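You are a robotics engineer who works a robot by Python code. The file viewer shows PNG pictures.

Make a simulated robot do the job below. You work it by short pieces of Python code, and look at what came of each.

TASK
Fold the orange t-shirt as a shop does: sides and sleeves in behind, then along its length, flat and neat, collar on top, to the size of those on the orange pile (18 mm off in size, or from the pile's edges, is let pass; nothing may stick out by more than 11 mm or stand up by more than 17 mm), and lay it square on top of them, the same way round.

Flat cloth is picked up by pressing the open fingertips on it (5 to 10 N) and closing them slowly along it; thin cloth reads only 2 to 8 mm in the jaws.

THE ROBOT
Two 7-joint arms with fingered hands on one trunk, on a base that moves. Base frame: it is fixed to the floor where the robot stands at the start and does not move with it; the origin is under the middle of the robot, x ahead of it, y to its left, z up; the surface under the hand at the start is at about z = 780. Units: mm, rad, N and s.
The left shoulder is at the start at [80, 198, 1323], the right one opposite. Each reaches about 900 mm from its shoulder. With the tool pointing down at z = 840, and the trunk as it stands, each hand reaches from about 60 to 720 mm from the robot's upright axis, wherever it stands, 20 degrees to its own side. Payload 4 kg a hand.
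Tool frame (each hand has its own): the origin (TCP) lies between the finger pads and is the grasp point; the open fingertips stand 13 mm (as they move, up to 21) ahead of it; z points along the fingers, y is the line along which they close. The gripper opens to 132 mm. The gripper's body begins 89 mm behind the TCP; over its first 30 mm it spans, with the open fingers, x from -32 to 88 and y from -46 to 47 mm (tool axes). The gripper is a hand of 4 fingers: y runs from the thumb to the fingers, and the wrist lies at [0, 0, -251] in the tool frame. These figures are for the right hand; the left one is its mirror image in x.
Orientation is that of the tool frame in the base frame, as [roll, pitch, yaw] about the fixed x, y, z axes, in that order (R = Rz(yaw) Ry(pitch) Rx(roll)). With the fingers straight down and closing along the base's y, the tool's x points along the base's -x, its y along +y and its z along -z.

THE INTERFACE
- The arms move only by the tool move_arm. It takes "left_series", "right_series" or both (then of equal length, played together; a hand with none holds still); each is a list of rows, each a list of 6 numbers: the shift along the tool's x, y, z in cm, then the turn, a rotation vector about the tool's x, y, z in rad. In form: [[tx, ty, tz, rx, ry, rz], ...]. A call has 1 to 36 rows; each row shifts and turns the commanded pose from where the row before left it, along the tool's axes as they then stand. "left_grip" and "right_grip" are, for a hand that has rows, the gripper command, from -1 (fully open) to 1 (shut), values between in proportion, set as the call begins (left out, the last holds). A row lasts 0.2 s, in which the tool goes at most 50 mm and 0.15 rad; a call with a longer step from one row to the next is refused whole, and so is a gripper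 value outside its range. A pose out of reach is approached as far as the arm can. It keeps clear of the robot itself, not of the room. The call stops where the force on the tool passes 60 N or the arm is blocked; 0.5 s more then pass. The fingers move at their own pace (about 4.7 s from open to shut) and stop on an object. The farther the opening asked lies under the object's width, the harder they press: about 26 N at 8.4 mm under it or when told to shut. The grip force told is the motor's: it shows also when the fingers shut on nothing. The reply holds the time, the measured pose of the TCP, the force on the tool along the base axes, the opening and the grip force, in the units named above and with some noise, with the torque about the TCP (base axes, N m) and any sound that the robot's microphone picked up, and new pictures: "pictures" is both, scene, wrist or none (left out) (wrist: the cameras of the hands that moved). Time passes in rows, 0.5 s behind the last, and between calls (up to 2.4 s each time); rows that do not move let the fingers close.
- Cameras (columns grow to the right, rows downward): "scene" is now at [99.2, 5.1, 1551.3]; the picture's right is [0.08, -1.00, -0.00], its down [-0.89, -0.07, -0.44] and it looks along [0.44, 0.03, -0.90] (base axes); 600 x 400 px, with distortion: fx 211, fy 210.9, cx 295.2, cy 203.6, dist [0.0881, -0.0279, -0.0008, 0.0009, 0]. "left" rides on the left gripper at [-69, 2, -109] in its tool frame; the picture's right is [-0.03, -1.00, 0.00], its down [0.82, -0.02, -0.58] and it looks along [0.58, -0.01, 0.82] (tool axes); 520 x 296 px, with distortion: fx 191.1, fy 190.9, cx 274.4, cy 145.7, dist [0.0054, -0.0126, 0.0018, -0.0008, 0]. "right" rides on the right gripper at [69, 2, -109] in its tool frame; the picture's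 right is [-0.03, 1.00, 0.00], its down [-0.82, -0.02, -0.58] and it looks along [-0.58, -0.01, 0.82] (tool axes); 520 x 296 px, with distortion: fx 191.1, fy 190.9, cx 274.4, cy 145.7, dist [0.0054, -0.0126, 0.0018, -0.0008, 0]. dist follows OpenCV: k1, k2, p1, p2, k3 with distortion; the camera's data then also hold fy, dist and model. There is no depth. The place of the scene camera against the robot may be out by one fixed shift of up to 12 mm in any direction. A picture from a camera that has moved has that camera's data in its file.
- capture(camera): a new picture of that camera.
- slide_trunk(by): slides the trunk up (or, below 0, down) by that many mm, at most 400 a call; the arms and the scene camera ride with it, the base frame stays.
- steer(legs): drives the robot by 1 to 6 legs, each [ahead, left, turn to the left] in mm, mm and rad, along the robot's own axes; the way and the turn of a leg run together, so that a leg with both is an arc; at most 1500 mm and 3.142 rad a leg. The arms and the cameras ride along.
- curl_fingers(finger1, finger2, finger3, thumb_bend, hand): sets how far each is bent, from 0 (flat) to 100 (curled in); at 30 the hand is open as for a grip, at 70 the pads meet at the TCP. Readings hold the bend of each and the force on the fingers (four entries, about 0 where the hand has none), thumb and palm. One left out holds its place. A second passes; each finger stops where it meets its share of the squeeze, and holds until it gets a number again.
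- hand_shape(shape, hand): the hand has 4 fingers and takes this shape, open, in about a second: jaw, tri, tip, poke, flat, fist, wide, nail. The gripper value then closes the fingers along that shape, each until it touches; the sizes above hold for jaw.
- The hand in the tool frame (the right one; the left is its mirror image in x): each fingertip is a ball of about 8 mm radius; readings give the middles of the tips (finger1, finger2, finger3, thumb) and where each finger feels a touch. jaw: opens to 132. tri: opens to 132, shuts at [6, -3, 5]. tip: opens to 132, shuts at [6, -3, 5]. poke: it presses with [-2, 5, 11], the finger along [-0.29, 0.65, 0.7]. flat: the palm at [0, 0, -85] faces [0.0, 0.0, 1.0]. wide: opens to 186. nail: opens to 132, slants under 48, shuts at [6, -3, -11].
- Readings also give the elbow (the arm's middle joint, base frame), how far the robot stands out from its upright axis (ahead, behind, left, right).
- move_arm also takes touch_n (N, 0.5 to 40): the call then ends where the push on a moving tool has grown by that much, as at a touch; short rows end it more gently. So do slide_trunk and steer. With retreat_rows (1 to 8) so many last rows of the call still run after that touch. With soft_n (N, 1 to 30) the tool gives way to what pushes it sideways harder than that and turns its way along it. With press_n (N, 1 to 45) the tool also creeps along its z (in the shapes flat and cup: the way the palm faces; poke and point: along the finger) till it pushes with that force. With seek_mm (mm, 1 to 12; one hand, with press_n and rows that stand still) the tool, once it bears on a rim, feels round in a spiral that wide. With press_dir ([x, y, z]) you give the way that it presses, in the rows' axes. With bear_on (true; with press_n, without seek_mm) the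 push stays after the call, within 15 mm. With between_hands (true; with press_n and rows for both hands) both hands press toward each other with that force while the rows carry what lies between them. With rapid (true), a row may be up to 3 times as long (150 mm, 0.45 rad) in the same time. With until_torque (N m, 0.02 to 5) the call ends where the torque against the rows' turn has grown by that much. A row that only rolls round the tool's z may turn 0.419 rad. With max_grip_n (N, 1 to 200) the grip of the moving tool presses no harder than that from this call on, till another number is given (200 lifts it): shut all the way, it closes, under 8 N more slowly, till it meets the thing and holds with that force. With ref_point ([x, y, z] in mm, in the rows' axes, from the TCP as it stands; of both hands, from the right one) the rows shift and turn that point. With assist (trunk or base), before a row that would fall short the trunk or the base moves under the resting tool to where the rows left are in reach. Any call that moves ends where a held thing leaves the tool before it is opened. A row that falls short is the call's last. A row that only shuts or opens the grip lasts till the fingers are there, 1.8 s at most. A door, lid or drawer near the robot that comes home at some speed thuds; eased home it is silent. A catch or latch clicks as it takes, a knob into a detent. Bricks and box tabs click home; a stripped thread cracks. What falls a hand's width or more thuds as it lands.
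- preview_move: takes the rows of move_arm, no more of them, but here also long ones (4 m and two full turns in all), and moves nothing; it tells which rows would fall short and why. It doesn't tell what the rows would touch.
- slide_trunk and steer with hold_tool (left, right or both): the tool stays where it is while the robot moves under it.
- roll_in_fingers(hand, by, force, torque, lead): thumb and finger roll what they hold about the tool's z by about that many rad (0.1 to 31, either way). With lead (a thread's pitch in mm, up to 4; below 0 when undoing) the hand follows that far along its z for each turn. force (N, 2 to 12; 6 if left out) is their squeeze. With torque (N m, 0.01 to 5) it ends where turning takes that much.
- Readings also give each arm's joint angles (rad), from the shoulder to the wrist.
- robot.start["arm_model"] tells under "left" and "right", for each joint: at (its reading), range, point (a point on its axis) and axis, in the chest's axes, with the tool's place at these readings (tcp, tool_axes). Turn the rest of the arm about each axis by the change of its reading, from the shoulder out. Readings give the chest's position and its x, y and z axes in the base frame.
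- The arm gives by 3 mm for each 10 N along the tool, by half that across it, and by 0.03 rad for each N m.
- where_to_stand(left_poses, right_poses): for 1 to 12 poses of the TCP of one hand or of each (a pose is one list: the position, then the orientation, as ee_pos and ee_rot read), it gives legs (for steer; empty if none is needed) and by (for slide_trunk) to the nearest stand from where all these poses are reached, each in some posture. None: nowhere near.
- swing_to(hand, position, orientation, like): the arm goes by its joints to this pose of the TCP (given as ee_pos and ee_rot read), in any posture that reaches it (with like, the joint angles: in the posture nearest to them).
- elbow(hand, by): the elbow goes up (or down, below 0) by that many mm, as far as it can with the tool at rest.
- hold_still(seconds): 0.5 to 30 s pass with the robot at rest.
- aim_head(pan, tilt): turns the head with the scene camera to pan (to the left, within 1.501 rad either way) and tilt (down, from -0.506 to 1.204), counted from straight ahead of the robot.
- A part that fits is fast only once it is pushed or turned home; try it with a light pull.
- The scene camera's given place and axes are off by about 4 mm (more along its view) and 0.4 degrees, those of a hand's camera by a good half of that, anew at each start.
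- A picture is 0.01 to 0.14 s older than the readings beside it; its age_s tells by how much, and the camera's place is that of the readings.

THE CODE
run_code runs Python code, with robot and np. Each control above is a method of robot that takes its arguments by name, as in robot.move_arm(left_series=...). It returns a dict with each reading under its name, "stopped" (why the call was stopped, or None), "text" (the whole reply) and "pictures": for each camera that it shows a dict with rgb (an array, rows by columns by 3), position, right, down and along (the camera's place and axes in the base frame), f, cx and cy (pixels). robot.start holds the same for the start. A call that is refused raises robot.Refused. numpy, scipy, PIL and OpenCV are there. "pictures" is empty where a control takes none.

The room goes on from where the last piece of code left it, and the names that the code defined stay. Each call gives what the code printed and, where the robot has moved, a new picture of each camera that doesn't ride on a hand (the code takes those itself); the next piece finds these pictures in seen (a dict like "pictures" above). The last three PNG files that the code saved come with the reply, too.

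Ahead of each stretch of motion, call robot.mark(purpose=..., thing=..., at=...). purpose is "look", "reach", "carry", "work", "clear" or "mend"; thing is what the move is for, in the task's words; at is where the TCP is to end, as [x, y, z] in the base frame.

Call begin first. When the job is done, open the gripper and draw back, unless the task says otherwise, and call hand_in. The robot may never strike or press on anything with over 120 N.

Request:
begin()

```text
The code runs in /workdir/runs/start0.
t: 0.0
left_ee_pos: [353.8, 159.5, 979.0]
left_ee_rot: [-3.142, -0.002, 3.142]
left_wrist_force: [0.0, 0.0, 0.0]
left_moment: [0.0, 0.0, 0.0]
left_grip_width: 131.9
left_finger_force: 0.0
left_shape: jaw
left_bend: [30.0, 30.0, 30.0, 30.0]
left_finger forces: [0.0, 0.1, 0.1, 0.0, 0.1, 0.0]
left_fingertips: [[-18.1, 73.2, 5.5], [18.5, 74.2, 4.8], [18.0, -72.9, 4.4], [-18.2, -73.3, 4.9]]
left_joint angles: [-0.138, -1.009, 1.66, 1.398, 1.881, 2.824, -2.693]
left_elbow: [69.0, 199.0, 1122.0]
right_ee_pos: [353.3, -160.1, 978.8]
right_ee_rot: [3.14, -0.002, -3.138]
right_wrist_force: [0.0, 0.0, 0.0]
right_moment: [0.0, 0.0, 0.0]
right_grip_width: 131.9
right_finger_force: 0.0
right_shape: jaw
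right_bend: [30.0, 30.0, 30.0, 30.0]
right_finger forces: [0.0, 0.0, 0.1, 0.1, 0.0, 0.1]
right_fingertips: [[17.7, 74.6, 4.8], [-17.2, 73.4, 5.3], [-18.4, -73.7, 5.5], [18.6, -74.0, 5.2]]
right_joint angles: [-0.134, -0.995, 1.641, 1.414, 1.85, 2.859, 0.41]
right_elbow: [69.0, -199.0, 1119.0]
trunk travel left (down, up): [-732.0, 108.0]
robot x, y, heading: [-0.0, -0.5, -0.001]
stands out: [450.0, 280.0, 280.0, 280.0]
chest position: [1.0, -0.0, 1322.7]
chest axes: [[1.0, 0.0, -0.0008], [0.0, 1.0, 0.0], [0.0008, 0.0, 1.0]]
head pan, tilt: [0.077, 1.112]
at 0 s; pictures: scene
```

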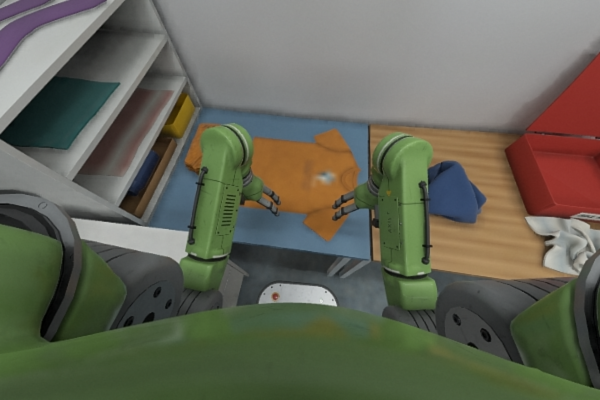

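```python
from PIL import Image
import cv2, json
print(robot.start.keys())
def save(p,name,s=2):
    im=Image.fromarray(p['rgb']); im=im.resize((im.width*s,im.height*s),Image.LANCZOS); im.save(name)
P={}
for c in ['scene','left','right']:
    r=robot.capture(camera=c)
    P[c]=r['pictures'][c]
    print({k:v for k,v in P[c].items() if k!='rgb'})
    save(P[c],c+'.png',3 if c=='scene' else 2)
print(robot.start['arm_model'])
```

```text
dict_keys(['stopped', 'text', 't', 'left_ee_pos', 'left_ee_rot', 'left_wrist_force', 'left_moment', 'left_grip_width', 'left_finger_force', 'left_shape', 'left_bend', 'left_finger forces', 'left_fingertips', 'left_joint angles', 'left_elbow', 'right_ee_pos', 'right_ee_rot', 'right_wrist_force', 'right_moment', 'right_grip_width', 'right_finger_force', 'right_shape', 'right_bend', 'right_finger forces', 'right_fingertips', 'right_joint angles', 'right_elbow', 'trunk travel left (down, up)', 'robot x, y, heading', 'stands out', 'chest position', 'chest axes', 'head pan, tilt', 'pictures', 'arm_model'])
{'position': array([  99.2,    5.1, 1551.3]), 'right': array([ 7.590e-02, -9.971e-01, -1.000e-04]), 'down': array([-0.894 , -0.068 , -0.4429]), 'along': array([ 0.4416,  0.0337, -0.8966]), 'f': 211.0, 'cx': 295.2, 'cy': 203.6, 'fy': 210.9, 'dist': array([ 0.0881, -0.0279, -0.0008,  0.0009,  0.    ]), 'model': 'radial', 'age_s': 0.039}
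{'position': array([ 423.3,  161.1, 1087.3]), 'right': array([ 2.370e-02, -9.997e-01,  5.000e-04]), 'down': array([-0.8161, -0.0191,  0.5777]), 'along': array([-0.5775, -0.014 , -0.8163]), 'f': 191.1, 'cx': 274.4, 'cy': 145.7, 'fy': 190.9, 'dist': array([ 0.0054, -0.0126,  0.0018, -0.0008,  0.    ]), 'model': 'radial', 'age_s': 0.045}
{'position': array([ 284.9, -159.3, 1087.3]), 'right': array([0.0242, 0.9997, 0.002 ]), 'down': array([ 0.8163, -0.0208,  0.5772]), 'along': array([ 0.577 , -0.0123, -0.8166]), 'f': 191.1, 'cx': 274.4, 'cy': 145.7, 'fy': 190.9, 'dist': array([ 0.0054, -0.0126,  0.0018, -0.0008,  0.    ]), 'model': 'radial', 'age_s': 0.054}
{'left': {'at': [-0.13806, -1.0081, 1.66051, 1.39853, 1.88129, 2.82394, -2.69374], 'range': [[-1.8675, 1.8675], [-1.15192, 2.16421], [-0.45379, 1.65806], [0.03491, 2.56563], [-2.86234, 2.86234], [-2.86234, 2.86234], [-3.00197, 3.00197]], 'point': [[78.9, 197.5, 100.2], [79.0, 197.5, 0.2], [-61.6, 217.1, -89.5], [67.8, 199.1, -201.0], [170.1, 184.9, -187.8], [352.3, 159.6, -91.8], [352.3, 159.6, -161.8]], 'axis': [[-0.0008, 0.0, 1.0], [-0.1375, -0.9905, -0.0001], [-0.1375, -0.9905, -0.0001], [-0.1375, -0.9905, -0.0001], [-0.8781, 0.122, -0.4626], [-0.7807, 0.3754, 0.4996], [-0.0005, 0.0005, 1.0]], 'slides': [False, False, False, False, False, False, False], 'tcp': [352.4, 159.5, -343.1], 'tool_axes': [[-1.0, 0.0002, -0.0004], [0.0002, 1.0, -0.0005], [0.0005, -0.0005, -1.0]]}, 'right': {'at': [-0.13456, -0.99519, 1.64078, 1.41407, 1.85005, 2.85937, 0.40963], 'range': [[-1.8675, 1.8675], [-1.15192, 2.16421], [-0.45379, 1.65806], [0.03491, 2.56563], [-2.86234, 2.86234], [-2.86234, 2.86234], [-3.00197, 3.00197]], 'point': [[78.9, -197.5, 100.2], [79.0, -197.5, 0.2], [-60.5, -216.4, -91.3], [68.2, -199.0, -203.7], [170.4, -185.2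, -189.5], [351.8, -160.6, -92.0], [351.8, -160.5, -162.0]], 'axis': [[0.0008, 0.0, -1.0], [0.1341, -0.991, 0.0001], [0.1341, -0.991, 0.0001], [0.1341, -0.991, 0.0001], [0.8745, 0.1184, 0.4704], [0.7934, 0.3481, -0.4993], [0.0001, 0.0021, -1.0]], 'slides': [False, False, False, False, False, False, False], 'tcp': [351.9, -160.1, -343.3], 'tool_axes': [[-1.0, -0.0028, -0.0001], [-0.0028, 1.0, 0.0021], [0.0001, 0.0021, -1.0]]}}
at 0 s; pictures: scene.png, left.png, right.png
```

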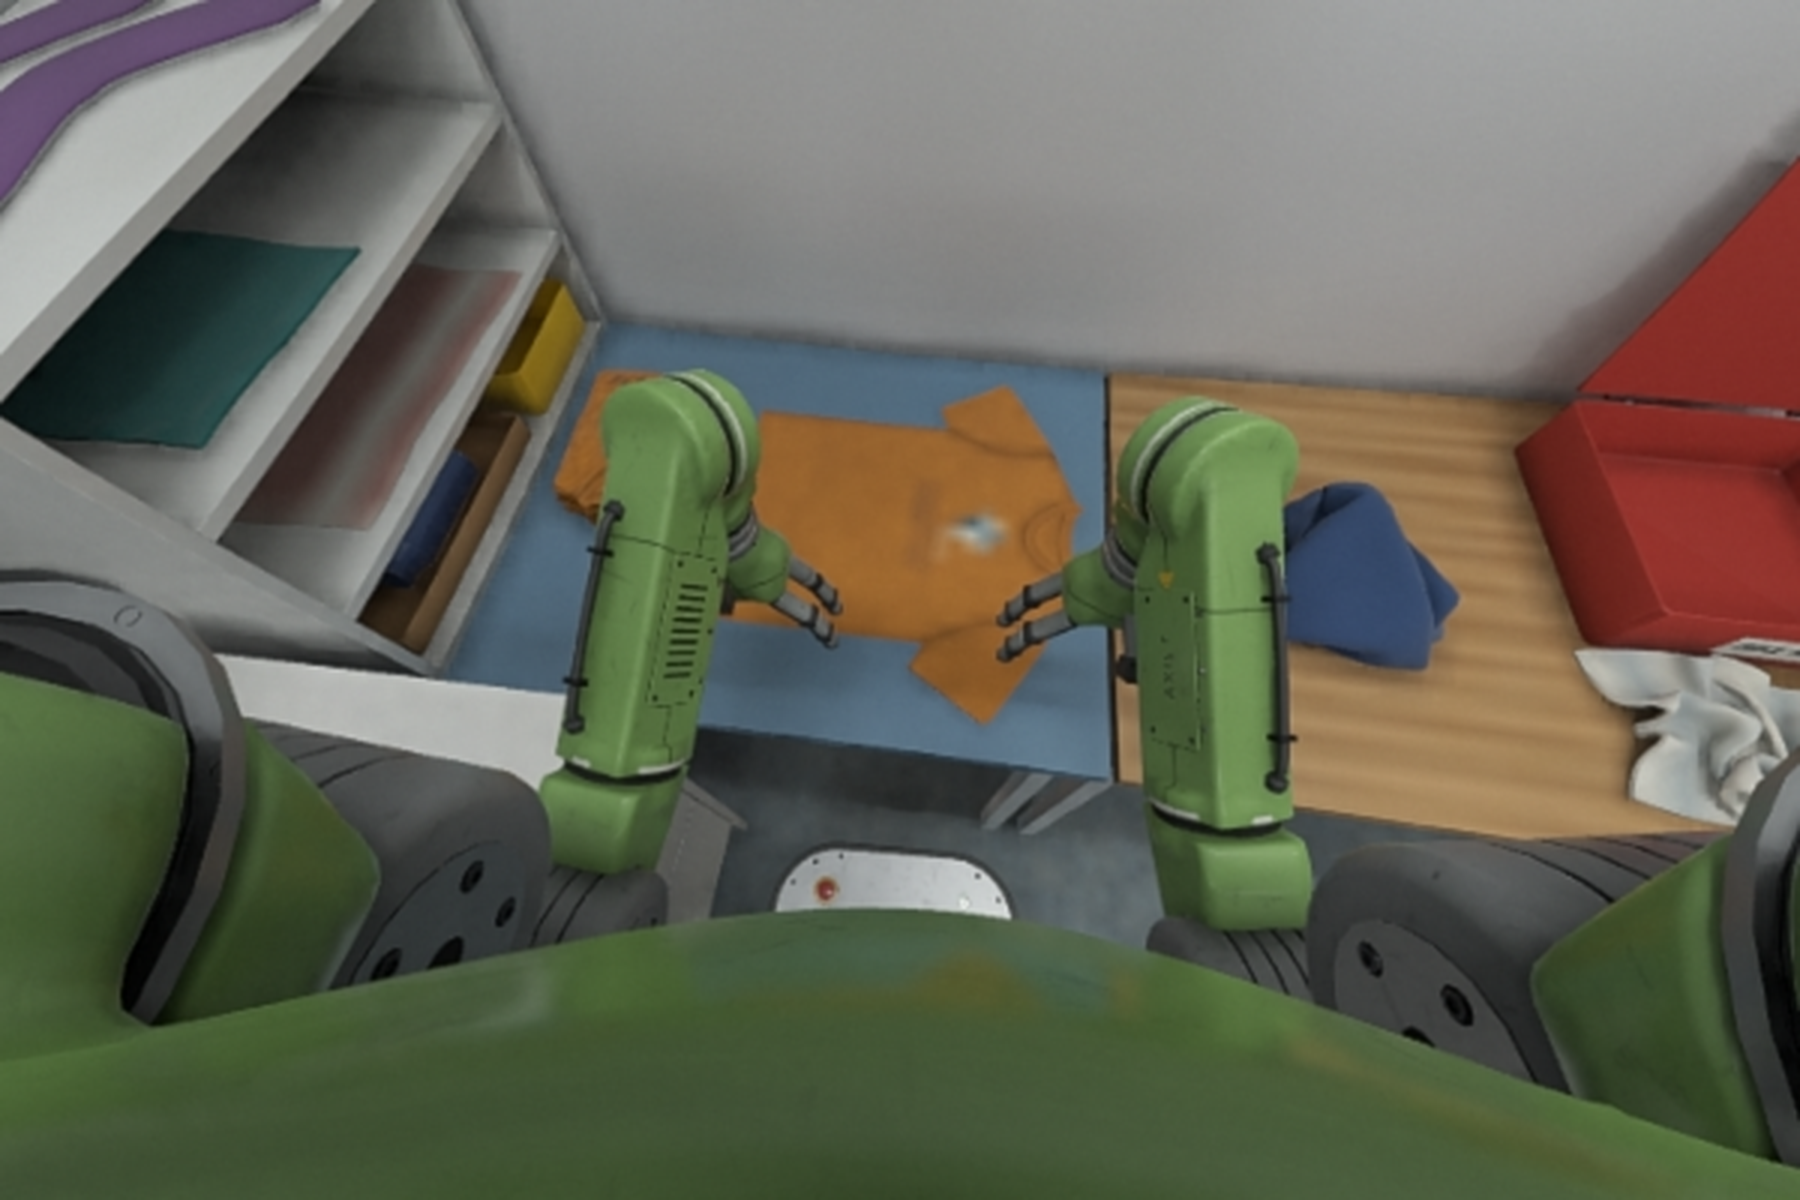

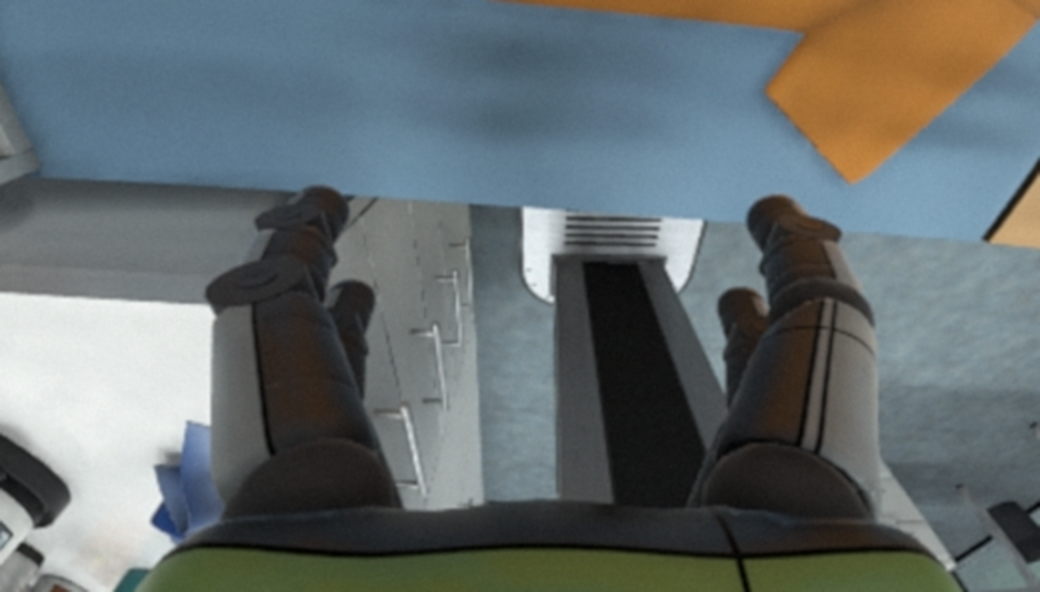

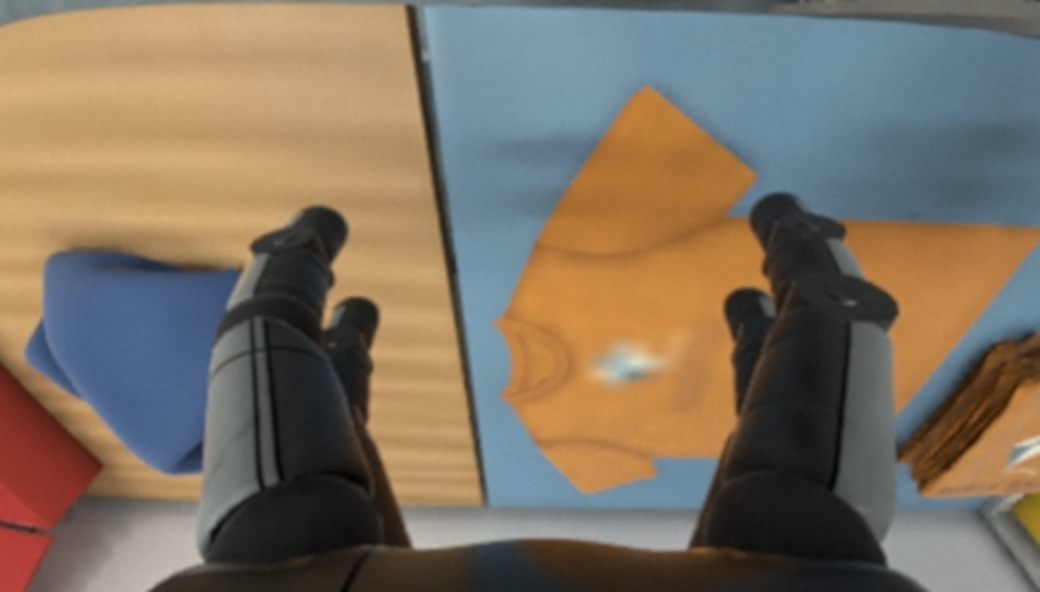

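```python
from scipy.spatial.transform import Rotation as Rot
def K(p): return np.array([[p['f'],0,p['cx']],[0,p.get('fy',p['f']),p['cy']],[0,0,1.]])
def Rm(p):
    R=np.array([p['right'],p['down'],p['along']],float)
    u,s,vt=np.linalg.svd(R); return u@vt
def proj(p,X):
    X=np.asarray(X,float).reshape(-1,3)
    c=(X-p['position'])@Rm(p).T
    x=c[:,0]/c[:,2]; y=c[:,1]/c[:,2]
    k1,k2,p1,p2,k3=p['dist']; r2=x*x+y*y
    g=1+k1*r2+k2*r2**2+k3*r2**3
    xd=x*g+2*p1*x*y+p2*(r2+2*x*x); yd=y*g+p1*(r2+2*y*y)+2*p2*x*y
    uv=np.stack([p['f']*xd+p['cx'],p['fy']*yd+p['cy']],1)
    uv[(c[:,2]<=1)|(r2>3.2)]=-1000
    return uv
def ray(p,u,v):
    n=cv2.undistortPointsIter(np.array([[[u,v]]],float),K(p),np.array(p['dist'],float),None,None,(3,100,1e-9))[0,0]
    d=Rm(p).T@np.array([n[0],n[1],1]); return d/np.linalg.norm(d)
def back(p,u,v,z=780):
    d=ray(p,u,v); return p['position']+d*(z-p['position'][2])/d[2]
def tri(obs):
    A=np.zeros((3,3));b=np.zeros(3)
    for p,u,v in obs:
        d=ray(p,u,v);M=np.eye(3)-np.outer(d,d);A+=M;b+=M@p['position']
    X=np.linalg.solve(A,b)
    return X,[np.round(proj(p,X)[0]-[u,v],1) for p,u,v in obs]
def top(p,name=None,z=780,xr=(200,800),yr=(-300,600),s=1.6,grid=50,gain=1.0):
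    W=int((yr[1]-yr[0])*s);H=int((xr[1]-xr[0])*s)
    yy=yr[1]-(np.arange(W))/s; xx=xr[1]-(np.arange(H))/s
    Y,X=np.meshgrid(yy,xx)
    uv=proj(p,np.stack([X.ravel(),Y.ravel(),np.full(X.size,z)],1)).astype(np.float32)
    im=cv2.remap(p['rgb'],uv[:,0].reshape(H,W),uv[:,1].reshape(H,W),cv2.INTER_CUBIC)
    im=np.clip(im*float(gain),0,255).astype(np.uint8)
    if grid:
        ov=im.copy()
        for x in range(int(np.ceil(xr[0]/grid)*grid),xr[1]+1,grid):
            r=int((xr[1]-x)*s);cv2.line(ov,(0,r),(W,r),(255,255,255),1)
        for y in range(int(np.ceil(yr[0]/grid)*grid),yr[1]+1,grid):
            c=int((yr[1]-y)*s);cv2.line(ov,(c,0),(c,H),(255,255,255),1)
        im=cv2.addWeighted(im,0.75,ov,0.25,0)
        for x in range(int(np.ceil(xr[0]/grid)*grid),xr[1]+1,grid):
            r=int((xr[1]-x)*s);cv2.putText(im,str(x),(2,r-2),0,0.45,(255,255,0),1)
        for y in range(int(np.ceil(yr[0]/grid)*grid),yr[1]+1,grid):
            c=int((yr[1]-y)*s);cv2.putText(im,str(y),(c+2,12),0,0.45,(255,255,0),1)
    if name: Image.fromarray(im).save(name)
    return im
def avg(cam,n=6):
    ps=[robot.capture(camera=cam)['pictures'][cam] for i in range(n)]
    p=dict(ps[-1]); p['rgb']=np.mean([q['rgb'] for q in ps],0).round().astype(np.uint8)
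    for k in ['position','right','down','along']: p[k]=np.mean([q[k] for q in ps],0)
    return p
def crop(p,name,u0,v0,u1,v1,s=6,gain=1.):
    im=cv2.resize(p['rgb'][v0:v1,u0:u1],None,fx=s,fy=s,interpolation=cv2.INTER_CUBIC)
    Image.fromarray(np.clip(im*gain,0,255).astype(np.uint8)).save(name)
P0={c:avg(c) for c in ['scene','left','right']}
top(P0['scene'],'ts.png');top(P0['right'],'tr.png');crop(P0['scene'],'c.png',170,100,390,260,7,1.3)
print(robot.capture(camera='scene')['t'])
```

```text
Traceback (most recent call last):
  File "code2", line 58, in <module>
    print(robot.capture(camera='scene')['t'])
          ~~~~~~~~~~~~~~~~~~~~~~~~~~~~~^^^^^
KeyError: 't'
at 0 s; pictures: ts.png, tr.png, c.png
```

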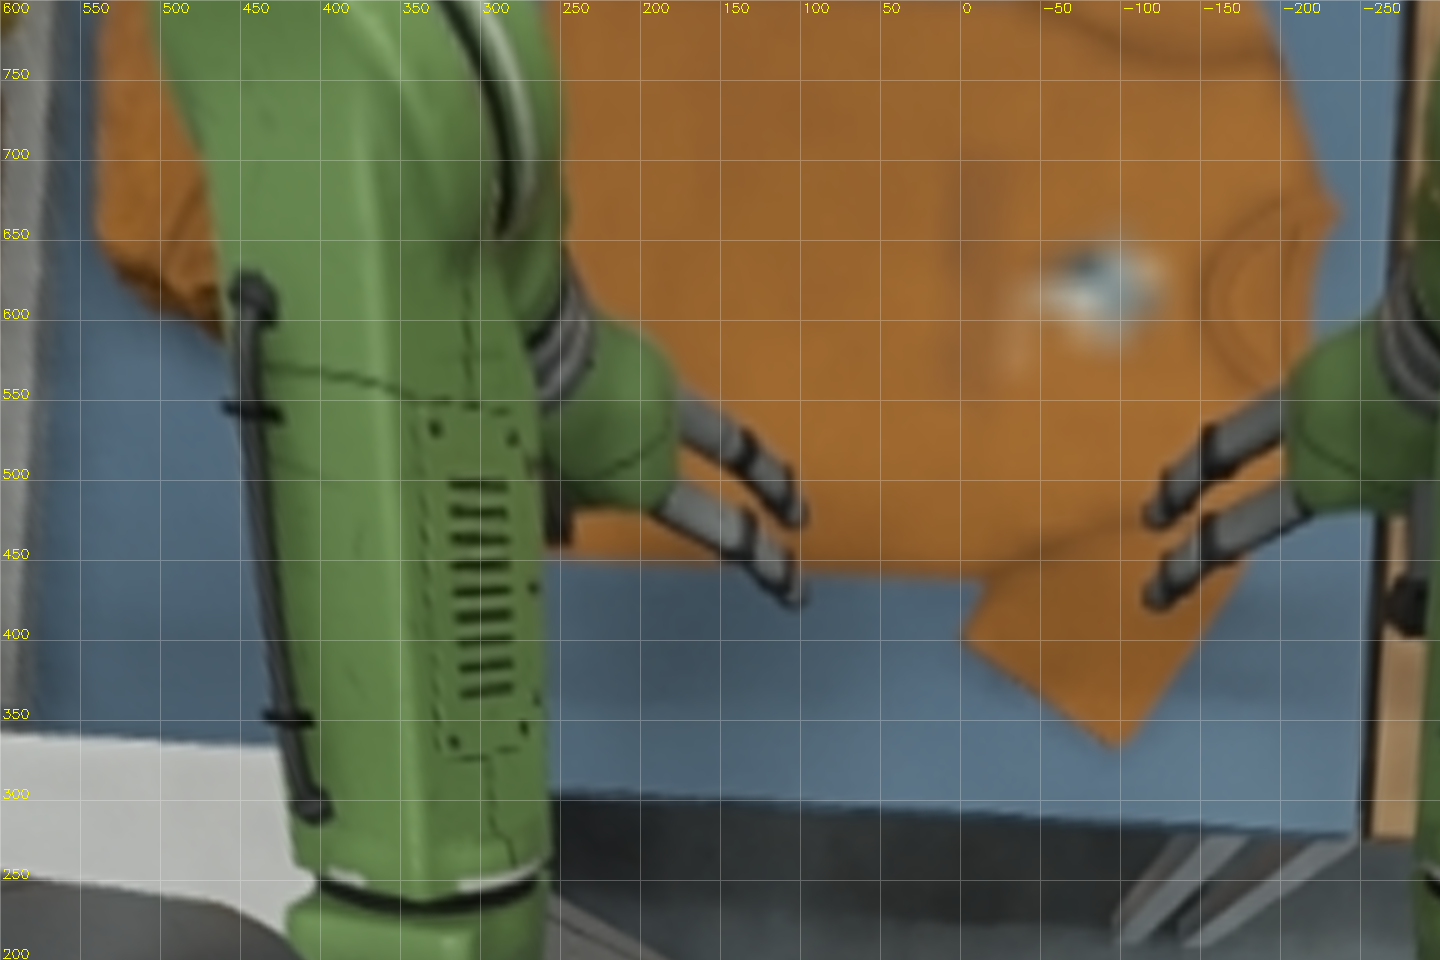

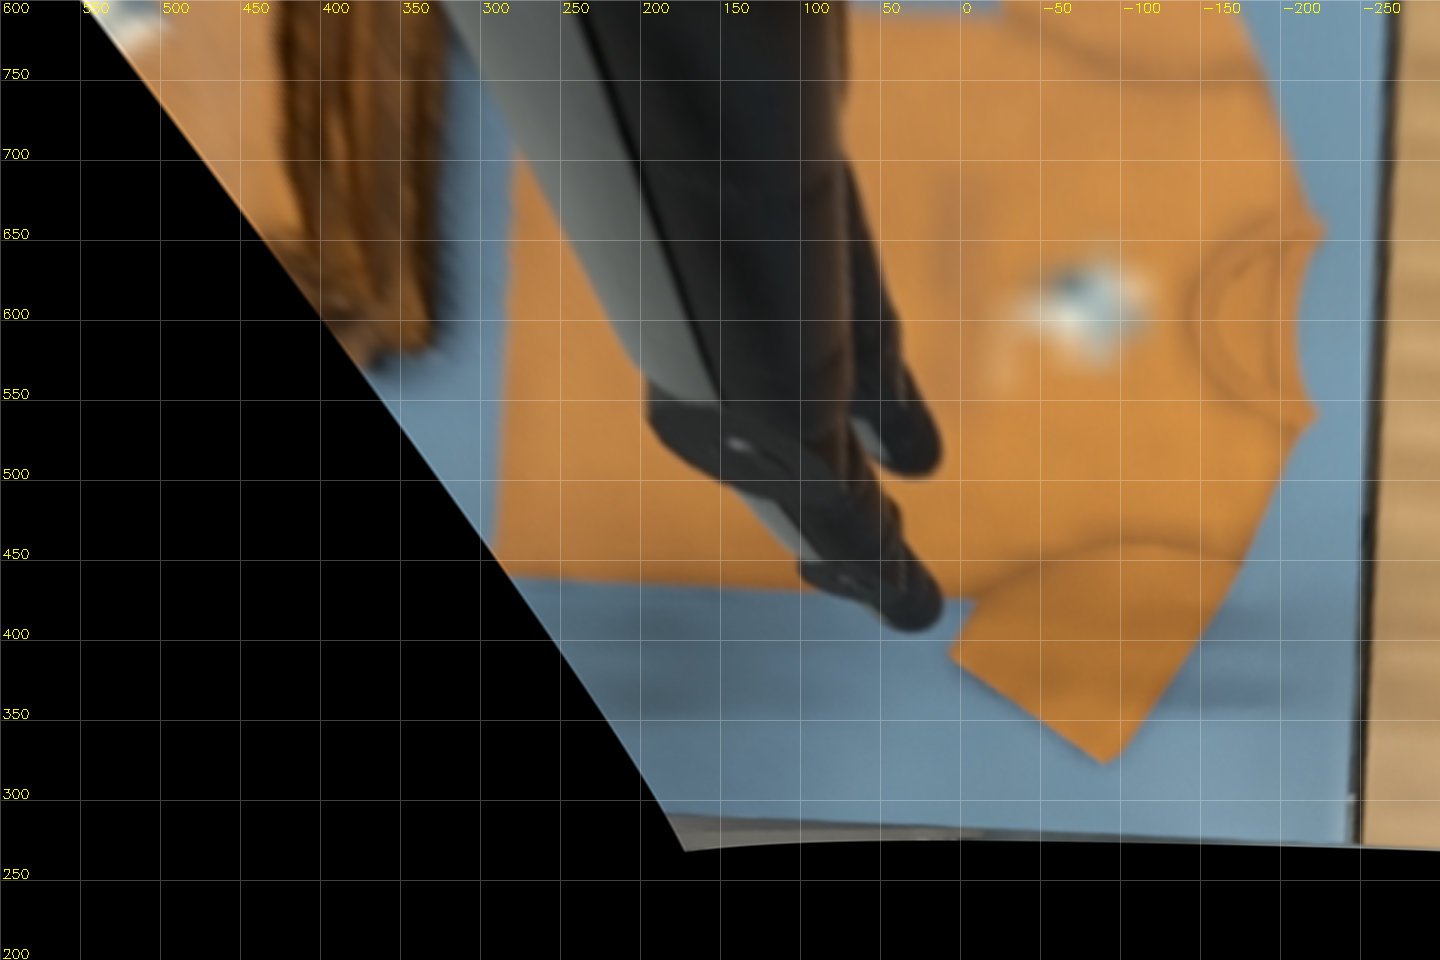

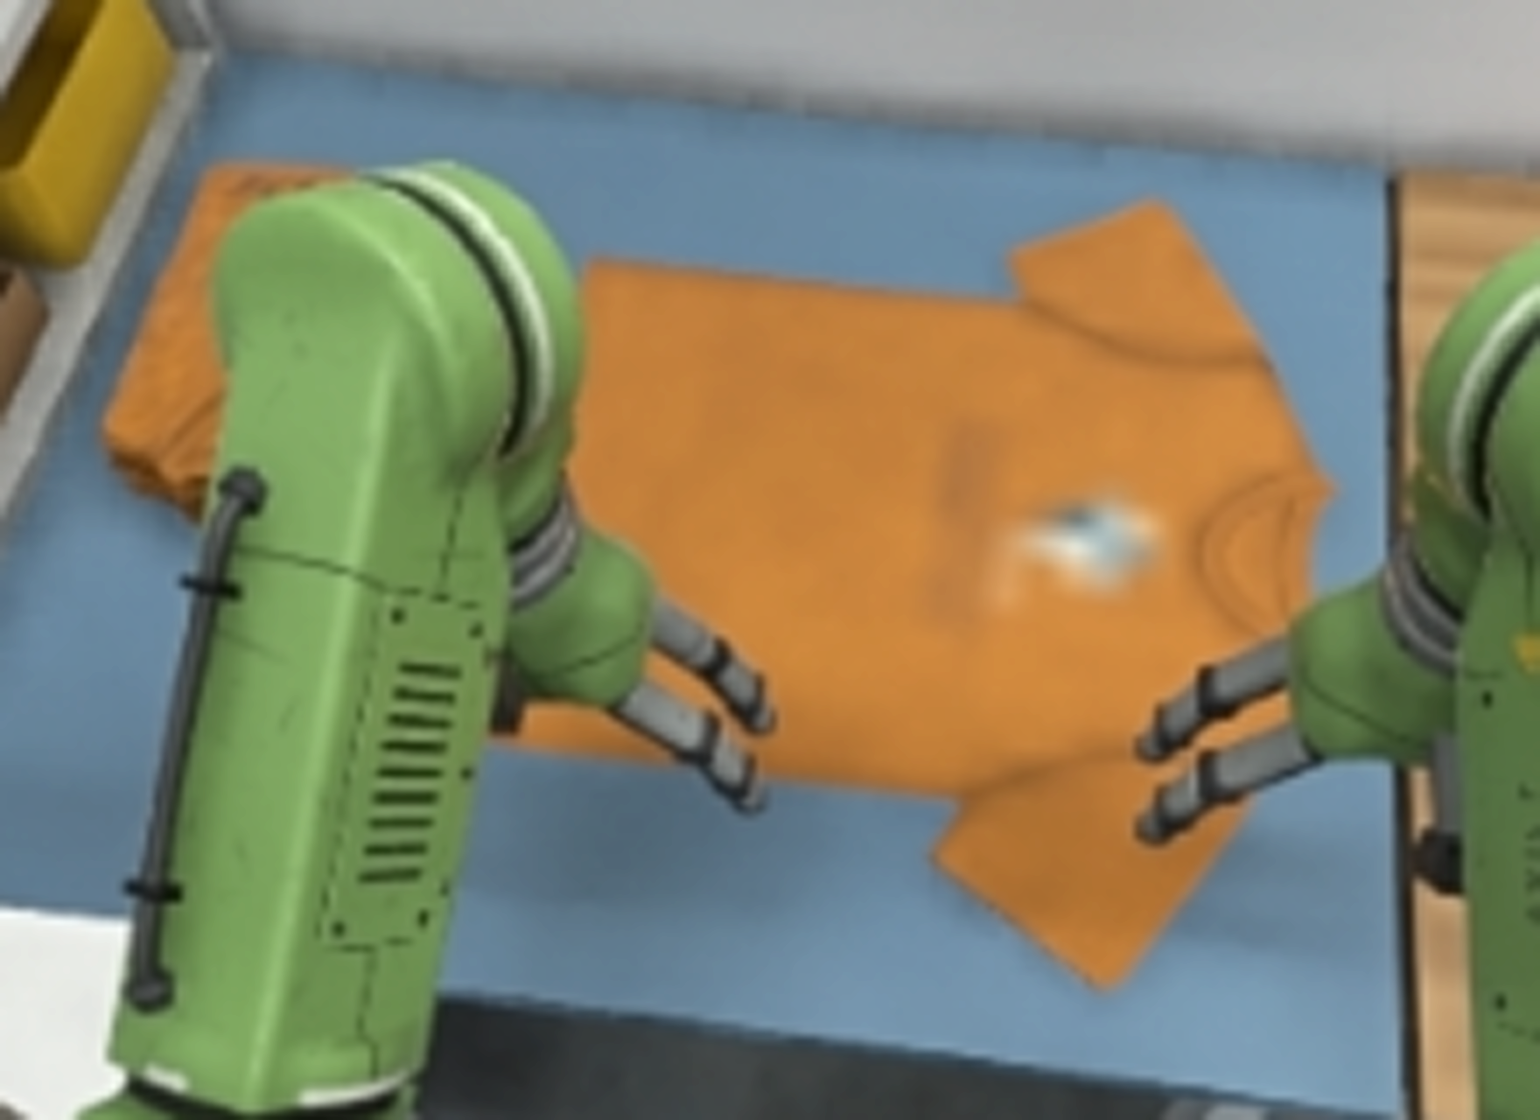

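```python
top(P0['scene'],'ts.png',xr=(250,1050),yr=(-350,650),s=1.4,gain=1.2);top(P0['right'],'tr.png',z=820,xr=(400,1000),yr=(100,700),s=1.6);crop(P0['right'],'c.png',230,130,520,280,5,1.2)
```

```text
at 0 s; pictures: ts.png, tr.png, c.png
```

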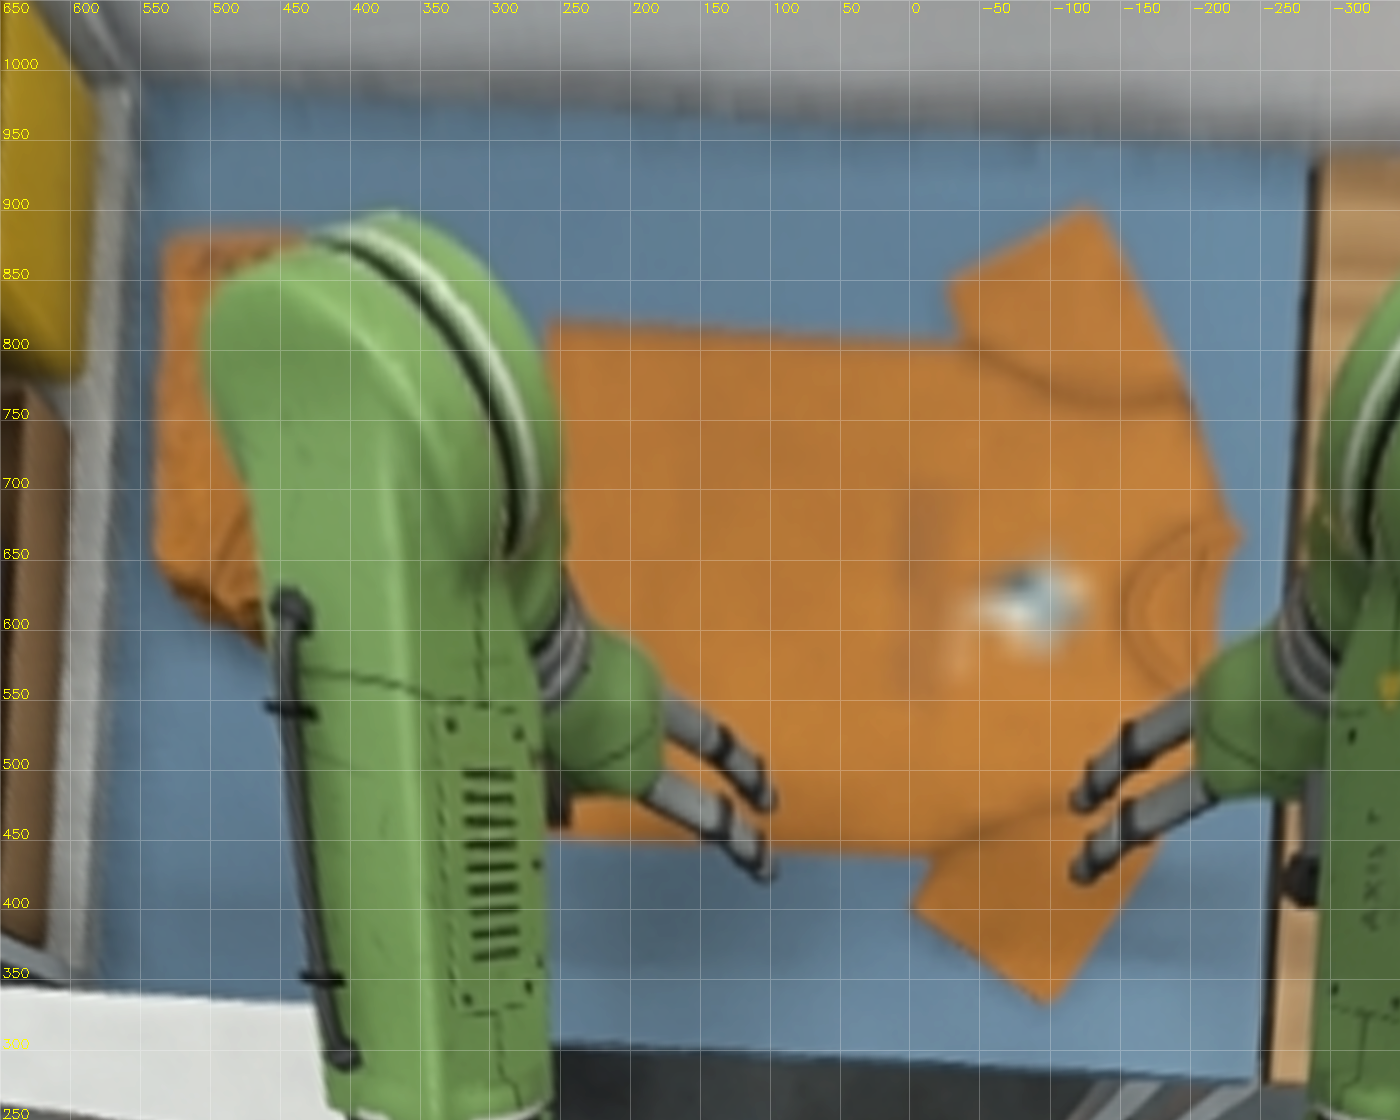

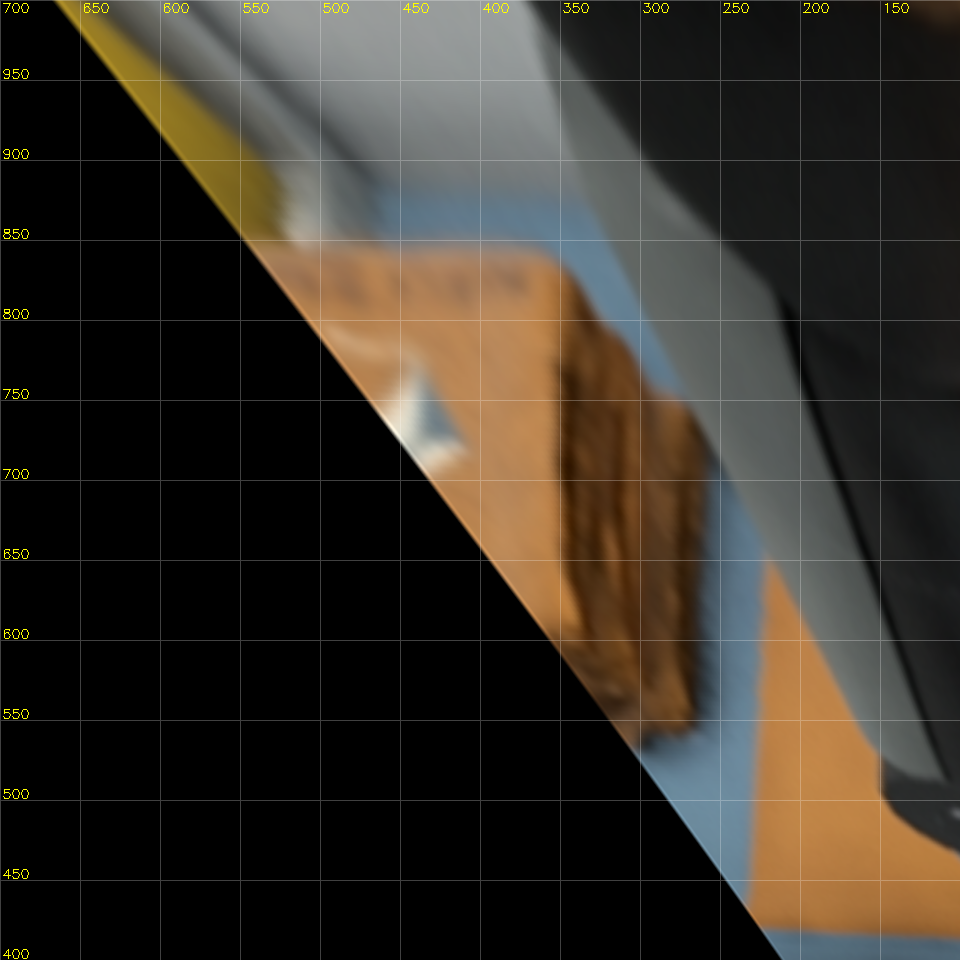

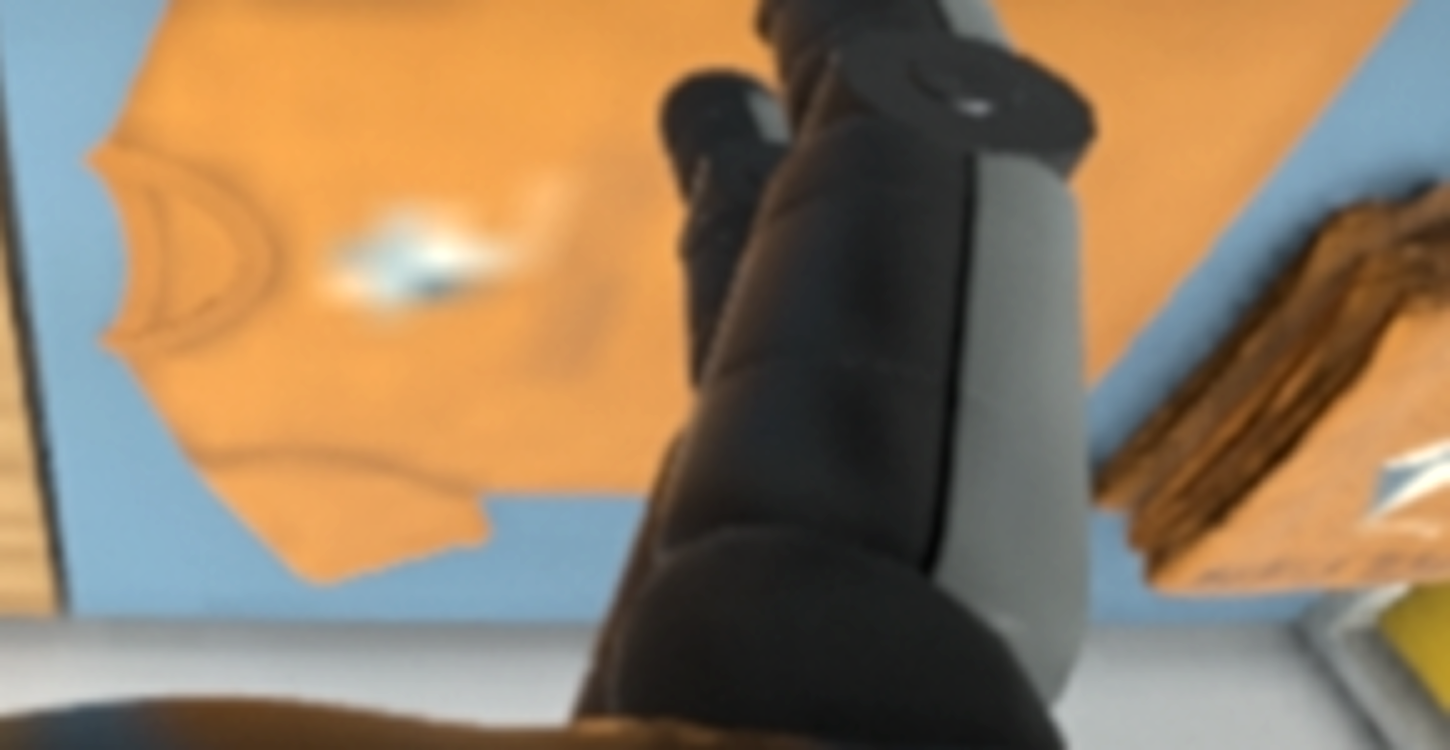

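```python
pl,pr,ps=P0['left'],P0['right'],P0['scene']
crop(pl,'cl.png',0,0,520,296,3,1.2)
# sleeve corners by triangulation
print(tri([(pl,851/2-.25,183/2-.25),(pr,648/2-.25,85/2-.25),(ps,985/3-.33,724/3-.33)]))
print(tri([(pl,766/2-.25,92/2-.25),(pr,757/2-.25,176/2-.25),(ps,909/3-.33,665/3-.33)]))
print(tri([(pl,851/2-.25,183/2-.25),(pr,648/2-.25,85/2-.25)]),tri([(pl,766/2-.25,92/2-.25),(pr,757/2-.25,176/2-.25)]))
for z in (0,200,300,400):
    print(z,[back(pl,u/2,v/2,z).round() for u,v in [(555,258),(667,258),(522,215),(705,225),(470,210),(483,500)]])
    print('   ',[back(ps,u/3,v/3,z).round() for u,v in [(900,850),(777,905),(1012,912),(745,828),(712,915),(985,828),(1025,832)]])
print([back(ps,u/3,v/3,780).round() for u,v in [(215,655),(560,693),(530,780),(380,740)]])
print([back(pl,u/2,v/2,780).round() for u,v in [(40,177),(340,195),(0,293),(210,303),(985,240)]])
```

```text
(array([325.24567091, -92.37332394, 784.81178909]), [array([ 4.3, -0.9]), array([-1.8,  2.4]), array([-1.8,  1.5])])
(array([391.50527489,   3.36798082, 789.4565943 ]), [array([ 4.6, -2.9]), array([-0.2,  2.5]), array([-1.2,  2.1])])
(array([322.51417125, -89.23736127, 780.87402388]), [array([ 0.1, -0.1]), array([ 0.1, -0.2])]) (array([388.08388766,   5.56630057, 784.53175754]), [array([ 0.6, -0.8]), array([ 0.4, -0.7])])
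0 [array([-211.,  125.,    0.]), array([-202., -243.,    0.]), array([-62., 231.,   0.]), array([ -81., -337.,    0.]), array([-49., 388.,   0.]), array([-1799.,   479.,     0.])]
    [array([258., -15.,   0.]), array([128., 246.,   0.]), array([ 154., -266.,    0.]), array([280., 345.,   0.]), array([100., 383.,   0.]), array([ 321., -208.,    0.]), array([ 320., -300.,    0.])]
200 [array([-94., 132., 200.]), array([ -87., -168.,  200.]), array([ 28., 218., 200.]), array([  12., -245.,  200.]), array([ 38., 346., 200.]), array([-1390.,   421.,   200.])]
    [array([238., -13., 200.]), array([124., 215., 200.]), array([ 147., -231.,  200.]), array([256., 301., 200.]), array([100., 335., 200.]), array([ 293., -181.,  200.]), array([ 292., -260.,  200.])]
300 [array([-36., 135., 300.]), array([ -30., -131.,  300.]), array([ 72., 212., 300.]), array([  58., -199.,  300.]), array([ 81., 325., 300.]), array([-1186.,   392.,   300.])]
    [array([228., -11., 300.]), array([122., 200., 300.]), array([ 144., -214.,  300.]), array([245., 279., 300.]), array([100., 310., 300.]), array([ 278., -167.,  300.]), array([ 278., -241.,  300.])]
400 [array([ 22., 138., 400.]), array([ 28., -94., 400.]), array([117., 205., 400.]), array([ 104., -154.,  400.]), array([125., 305., 400.]), array([-981.,  362.,  400.])]
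    [array([217., -10., 400.]), array([121., 184., 400.]), array([ 140., -196.,  400.]), array([233., 258., 400.]), array([100., 286., 400.]), array([ 264., -153.,  400.]), array([ 263., -221.,  400.])]
[array([354., 861., 780.]), array([333., 432., 780.]), array([227., 433., 780.]), array([262., 621., 780.])]
[array([315., 584., 780.]), array([301., 332., 780.]), array([193., 724., 780.]), array([184., 496., 780.]), array([ 274., -242.,  780.])]
at 0 s; pictures: cl.png
```

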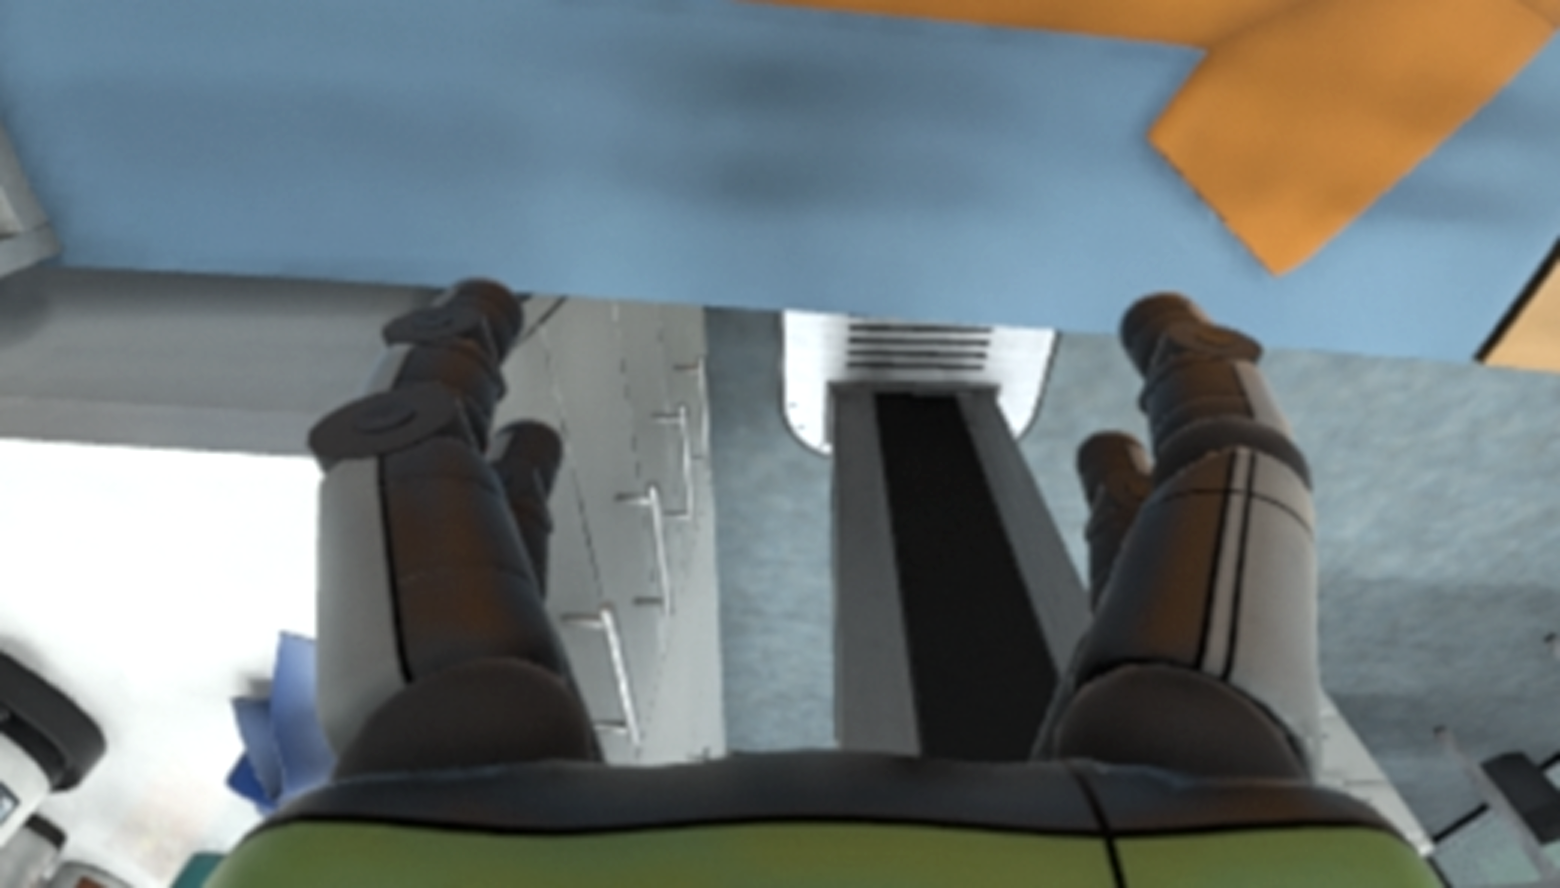

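```python
from scipy.spatial.transform import Slerp
from scipy.interpolate import CubicSpline, PchipInterpolator
S=dict(robot.start)
def upd(r):
    global S
    for k,v in r.items():
        if k!='pictures': S[k]=v
    return r
def pose(h): return np.array(S[h+'_ee_pos'],float), Rot.from_euler('xyz',S[h+'_ee_rot'])
R0=Rot.from_matrix(np.array([[-1,0,0],[0,1,0],[0,0,-1.]]))
def ori(yaw=0,tx=0,ty=0):
    """fingers down, turned by yaw (deg) from the start pose; then fingers lean toward +x by tx and toward +y by ty (deg)"""
    return Rot.from_rotvec(np.radians([ty,-tx,0]))*Rot.from_euler('z',yaw,degrees=True)*R0
def rows_from(p0,Ra,ps,Rs):
    rows=[]
    for p,R in zip(ps,Rs):
        rows.append([float(v) for v in list(Ra.inv().apply(p-p0)/10)+list((Ra.inv()*R).as_rotvec())]); p0,Ra=p,R
    return rows
def dense(h,way,start=None,M=400):
    p0,Ra=start if start else pose(h)
    ps=[p0]+[np.array(w[0],float) for w in way]; Rs=[Ra]
    for w in way: Rs.append(w[1] if len(w)>1 and w[1] is not None else Rs[-1])
    return ps,Rs
def plan(ways,step=35,ang=0.12,n=None,ease=True,starts=None):
    """ways: {hand:[(pos,Rot),...]} with the same number of waypoints; smooth path through them"""
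    D={h:dense(h,w,starts.get(h) if starts else None) for h,w in ways.items()}
    m=len(next(iter(D.values()))[0])
    seg=np.zeros(m-1)
    for h,(ps,Rs) in D.items():
        for i in range(m-1):
            seg[i]=max(seg[i],np.linalg.norm(ps[i+1]-ps[i])/step,(Rs[i].inv()*Rs[i+1]).magnitude()/ang,1e-3)
    t=np.r_[0,np.cumsum(seg)]
    if n is None: n=int(np.ceil(t[-1]*(1.25 if ease else 1)))+(1 if ease else 0)
    u=np.arange(1,n+1)/n
    if ease:
        a=0.2; v=1/(1-a)
        u=np.where(u<a,v*u*u/(2*a),np.where(u>1-a,1-v*(1-u)**2/(2*a),v*(u-a/2)))
    tt=np.clip(u*t[-1],0,t[-1]); out={}
    for h,(ps,Rs) in D.items():
        f=PchipInterpolator(t,np.array(ps)) if m>2 else (lambda q:ps[0]+np.outer(q/t[-1],ps[1]-ps[0]))
        sl=Slerp(t,Rot.concatenate(Rs))
        out[h+'_series']=rows_from(ps[0],Rs[0],f(tt),[sl(q) for q in tt])
    return out
def show(r=None,hands=('left','right')):
    if r is not None and r.get('stopped'): print('STOPPED',r['stopped'])
    for h in hands:
        p,R=pose(h)
        print(h,p.round(1),'z',R.as_matrix()[:,2].round(2),'y',R.as_matrix()[:,1].round(2),'F',S[h+'_wrist_force'],'w',S[h+'_grip_width'],'gf',S[h+'_finger_force'],'ff',S[h+'_finger forces'],'q',np.round(S[h+'_joint angles'],2),'elb',S[h+'_elbow'])
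    print('t',S['t'],'chest',S['chest position'],'base',S['robot x, y, heading'])
def go(ways,step=35,ang=0.12,n=None,ease=True,quiet=False,**kw):
    pl_=plan(ways,step,ang,n,ease)
    N=len(next(iter(pl_.values())))
    for i in range(0,N,36):
        r=upd(robot.move_arm(**{k:v[i:i+36] for k,v in pl_.items()},**kw))
        if r['stopped']: break
    if not quiet: show(r,tuple(ways))
    return r
def prev(ways,**kw):
    pl_=plan(ways,**kw); print(len(next(iter(pl_.values()))),'rows'); r=robot.preview_move(**{k:v[:36] for k,v in pl_.items()}); print(r['text']); return r
def g(w): return float(np.clip(1-2*w/132,-1,1))
prev({'left':[((690,405,1040),ori(90,0,35))]})
for x in (700,750,800,850):
    print(x,robot.where_to_stand(left_poses=[[x,250,795]+list(ori(90).as_euler('xyz'))],right_poses=[[x,-120,795]+list(ori(90).as_euler('xyz'))])['text'])
```

```text
19 rows
every row is in reach
left fingertips at the last pose, as now bent (base frame): [[615.0, 422.0, 1047.0], [616.0, 393.0, 1026.0], [764.0, 393.0, 1026.0], [763.0, 422.0, 1047.0]]
700 legs: [[75.0, 0.0, 0.0]]
by: -300.0
750 legs: None
by: None
800 legs: None
by: None
850 legs: None
by: None
at 0 s; pictures: scene
```

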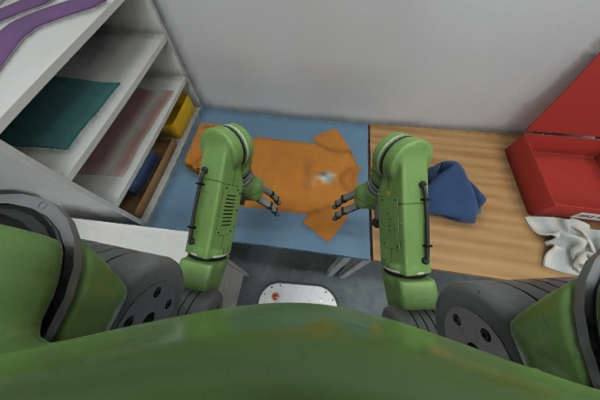

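```python
robot.mark(purpose='look',thing='orange pile',at=[690,400,1040])
r=go({'left':[((690,400,1040),ori(90,0,35))]})
P1={c:avg(c) for c in ['scene','left']}
save(P1['left'],'l.png',3); crop(P1['scene'],'c.png',170,100,390,260,7,1.3)
top(P1['left'],'t.png',z=825,xr=(500,900),yr=(200,600),s=2.5)
```

```text
left [ 690.3  399.5 1040.8] z [ 0.    0.57 -0.82] y [-1.  0.  0.] F [-0.4, 1.1, 1.2] w 131.9 gf 0.1 ff [0.1, 0.0, 0.1, 0.0, 0.1, 0.1] q [ 0.09  0.92  0.36  0.53  1.79  2.13 -0.96] elb [384.0, 226.0, 1209.0]
t 4.8 chest [3.3, 0.4, 1322.9] base [-0.0, -0.5, -0.001]
at 5 s; pictures: scene, l.png, c.png, t.png
```

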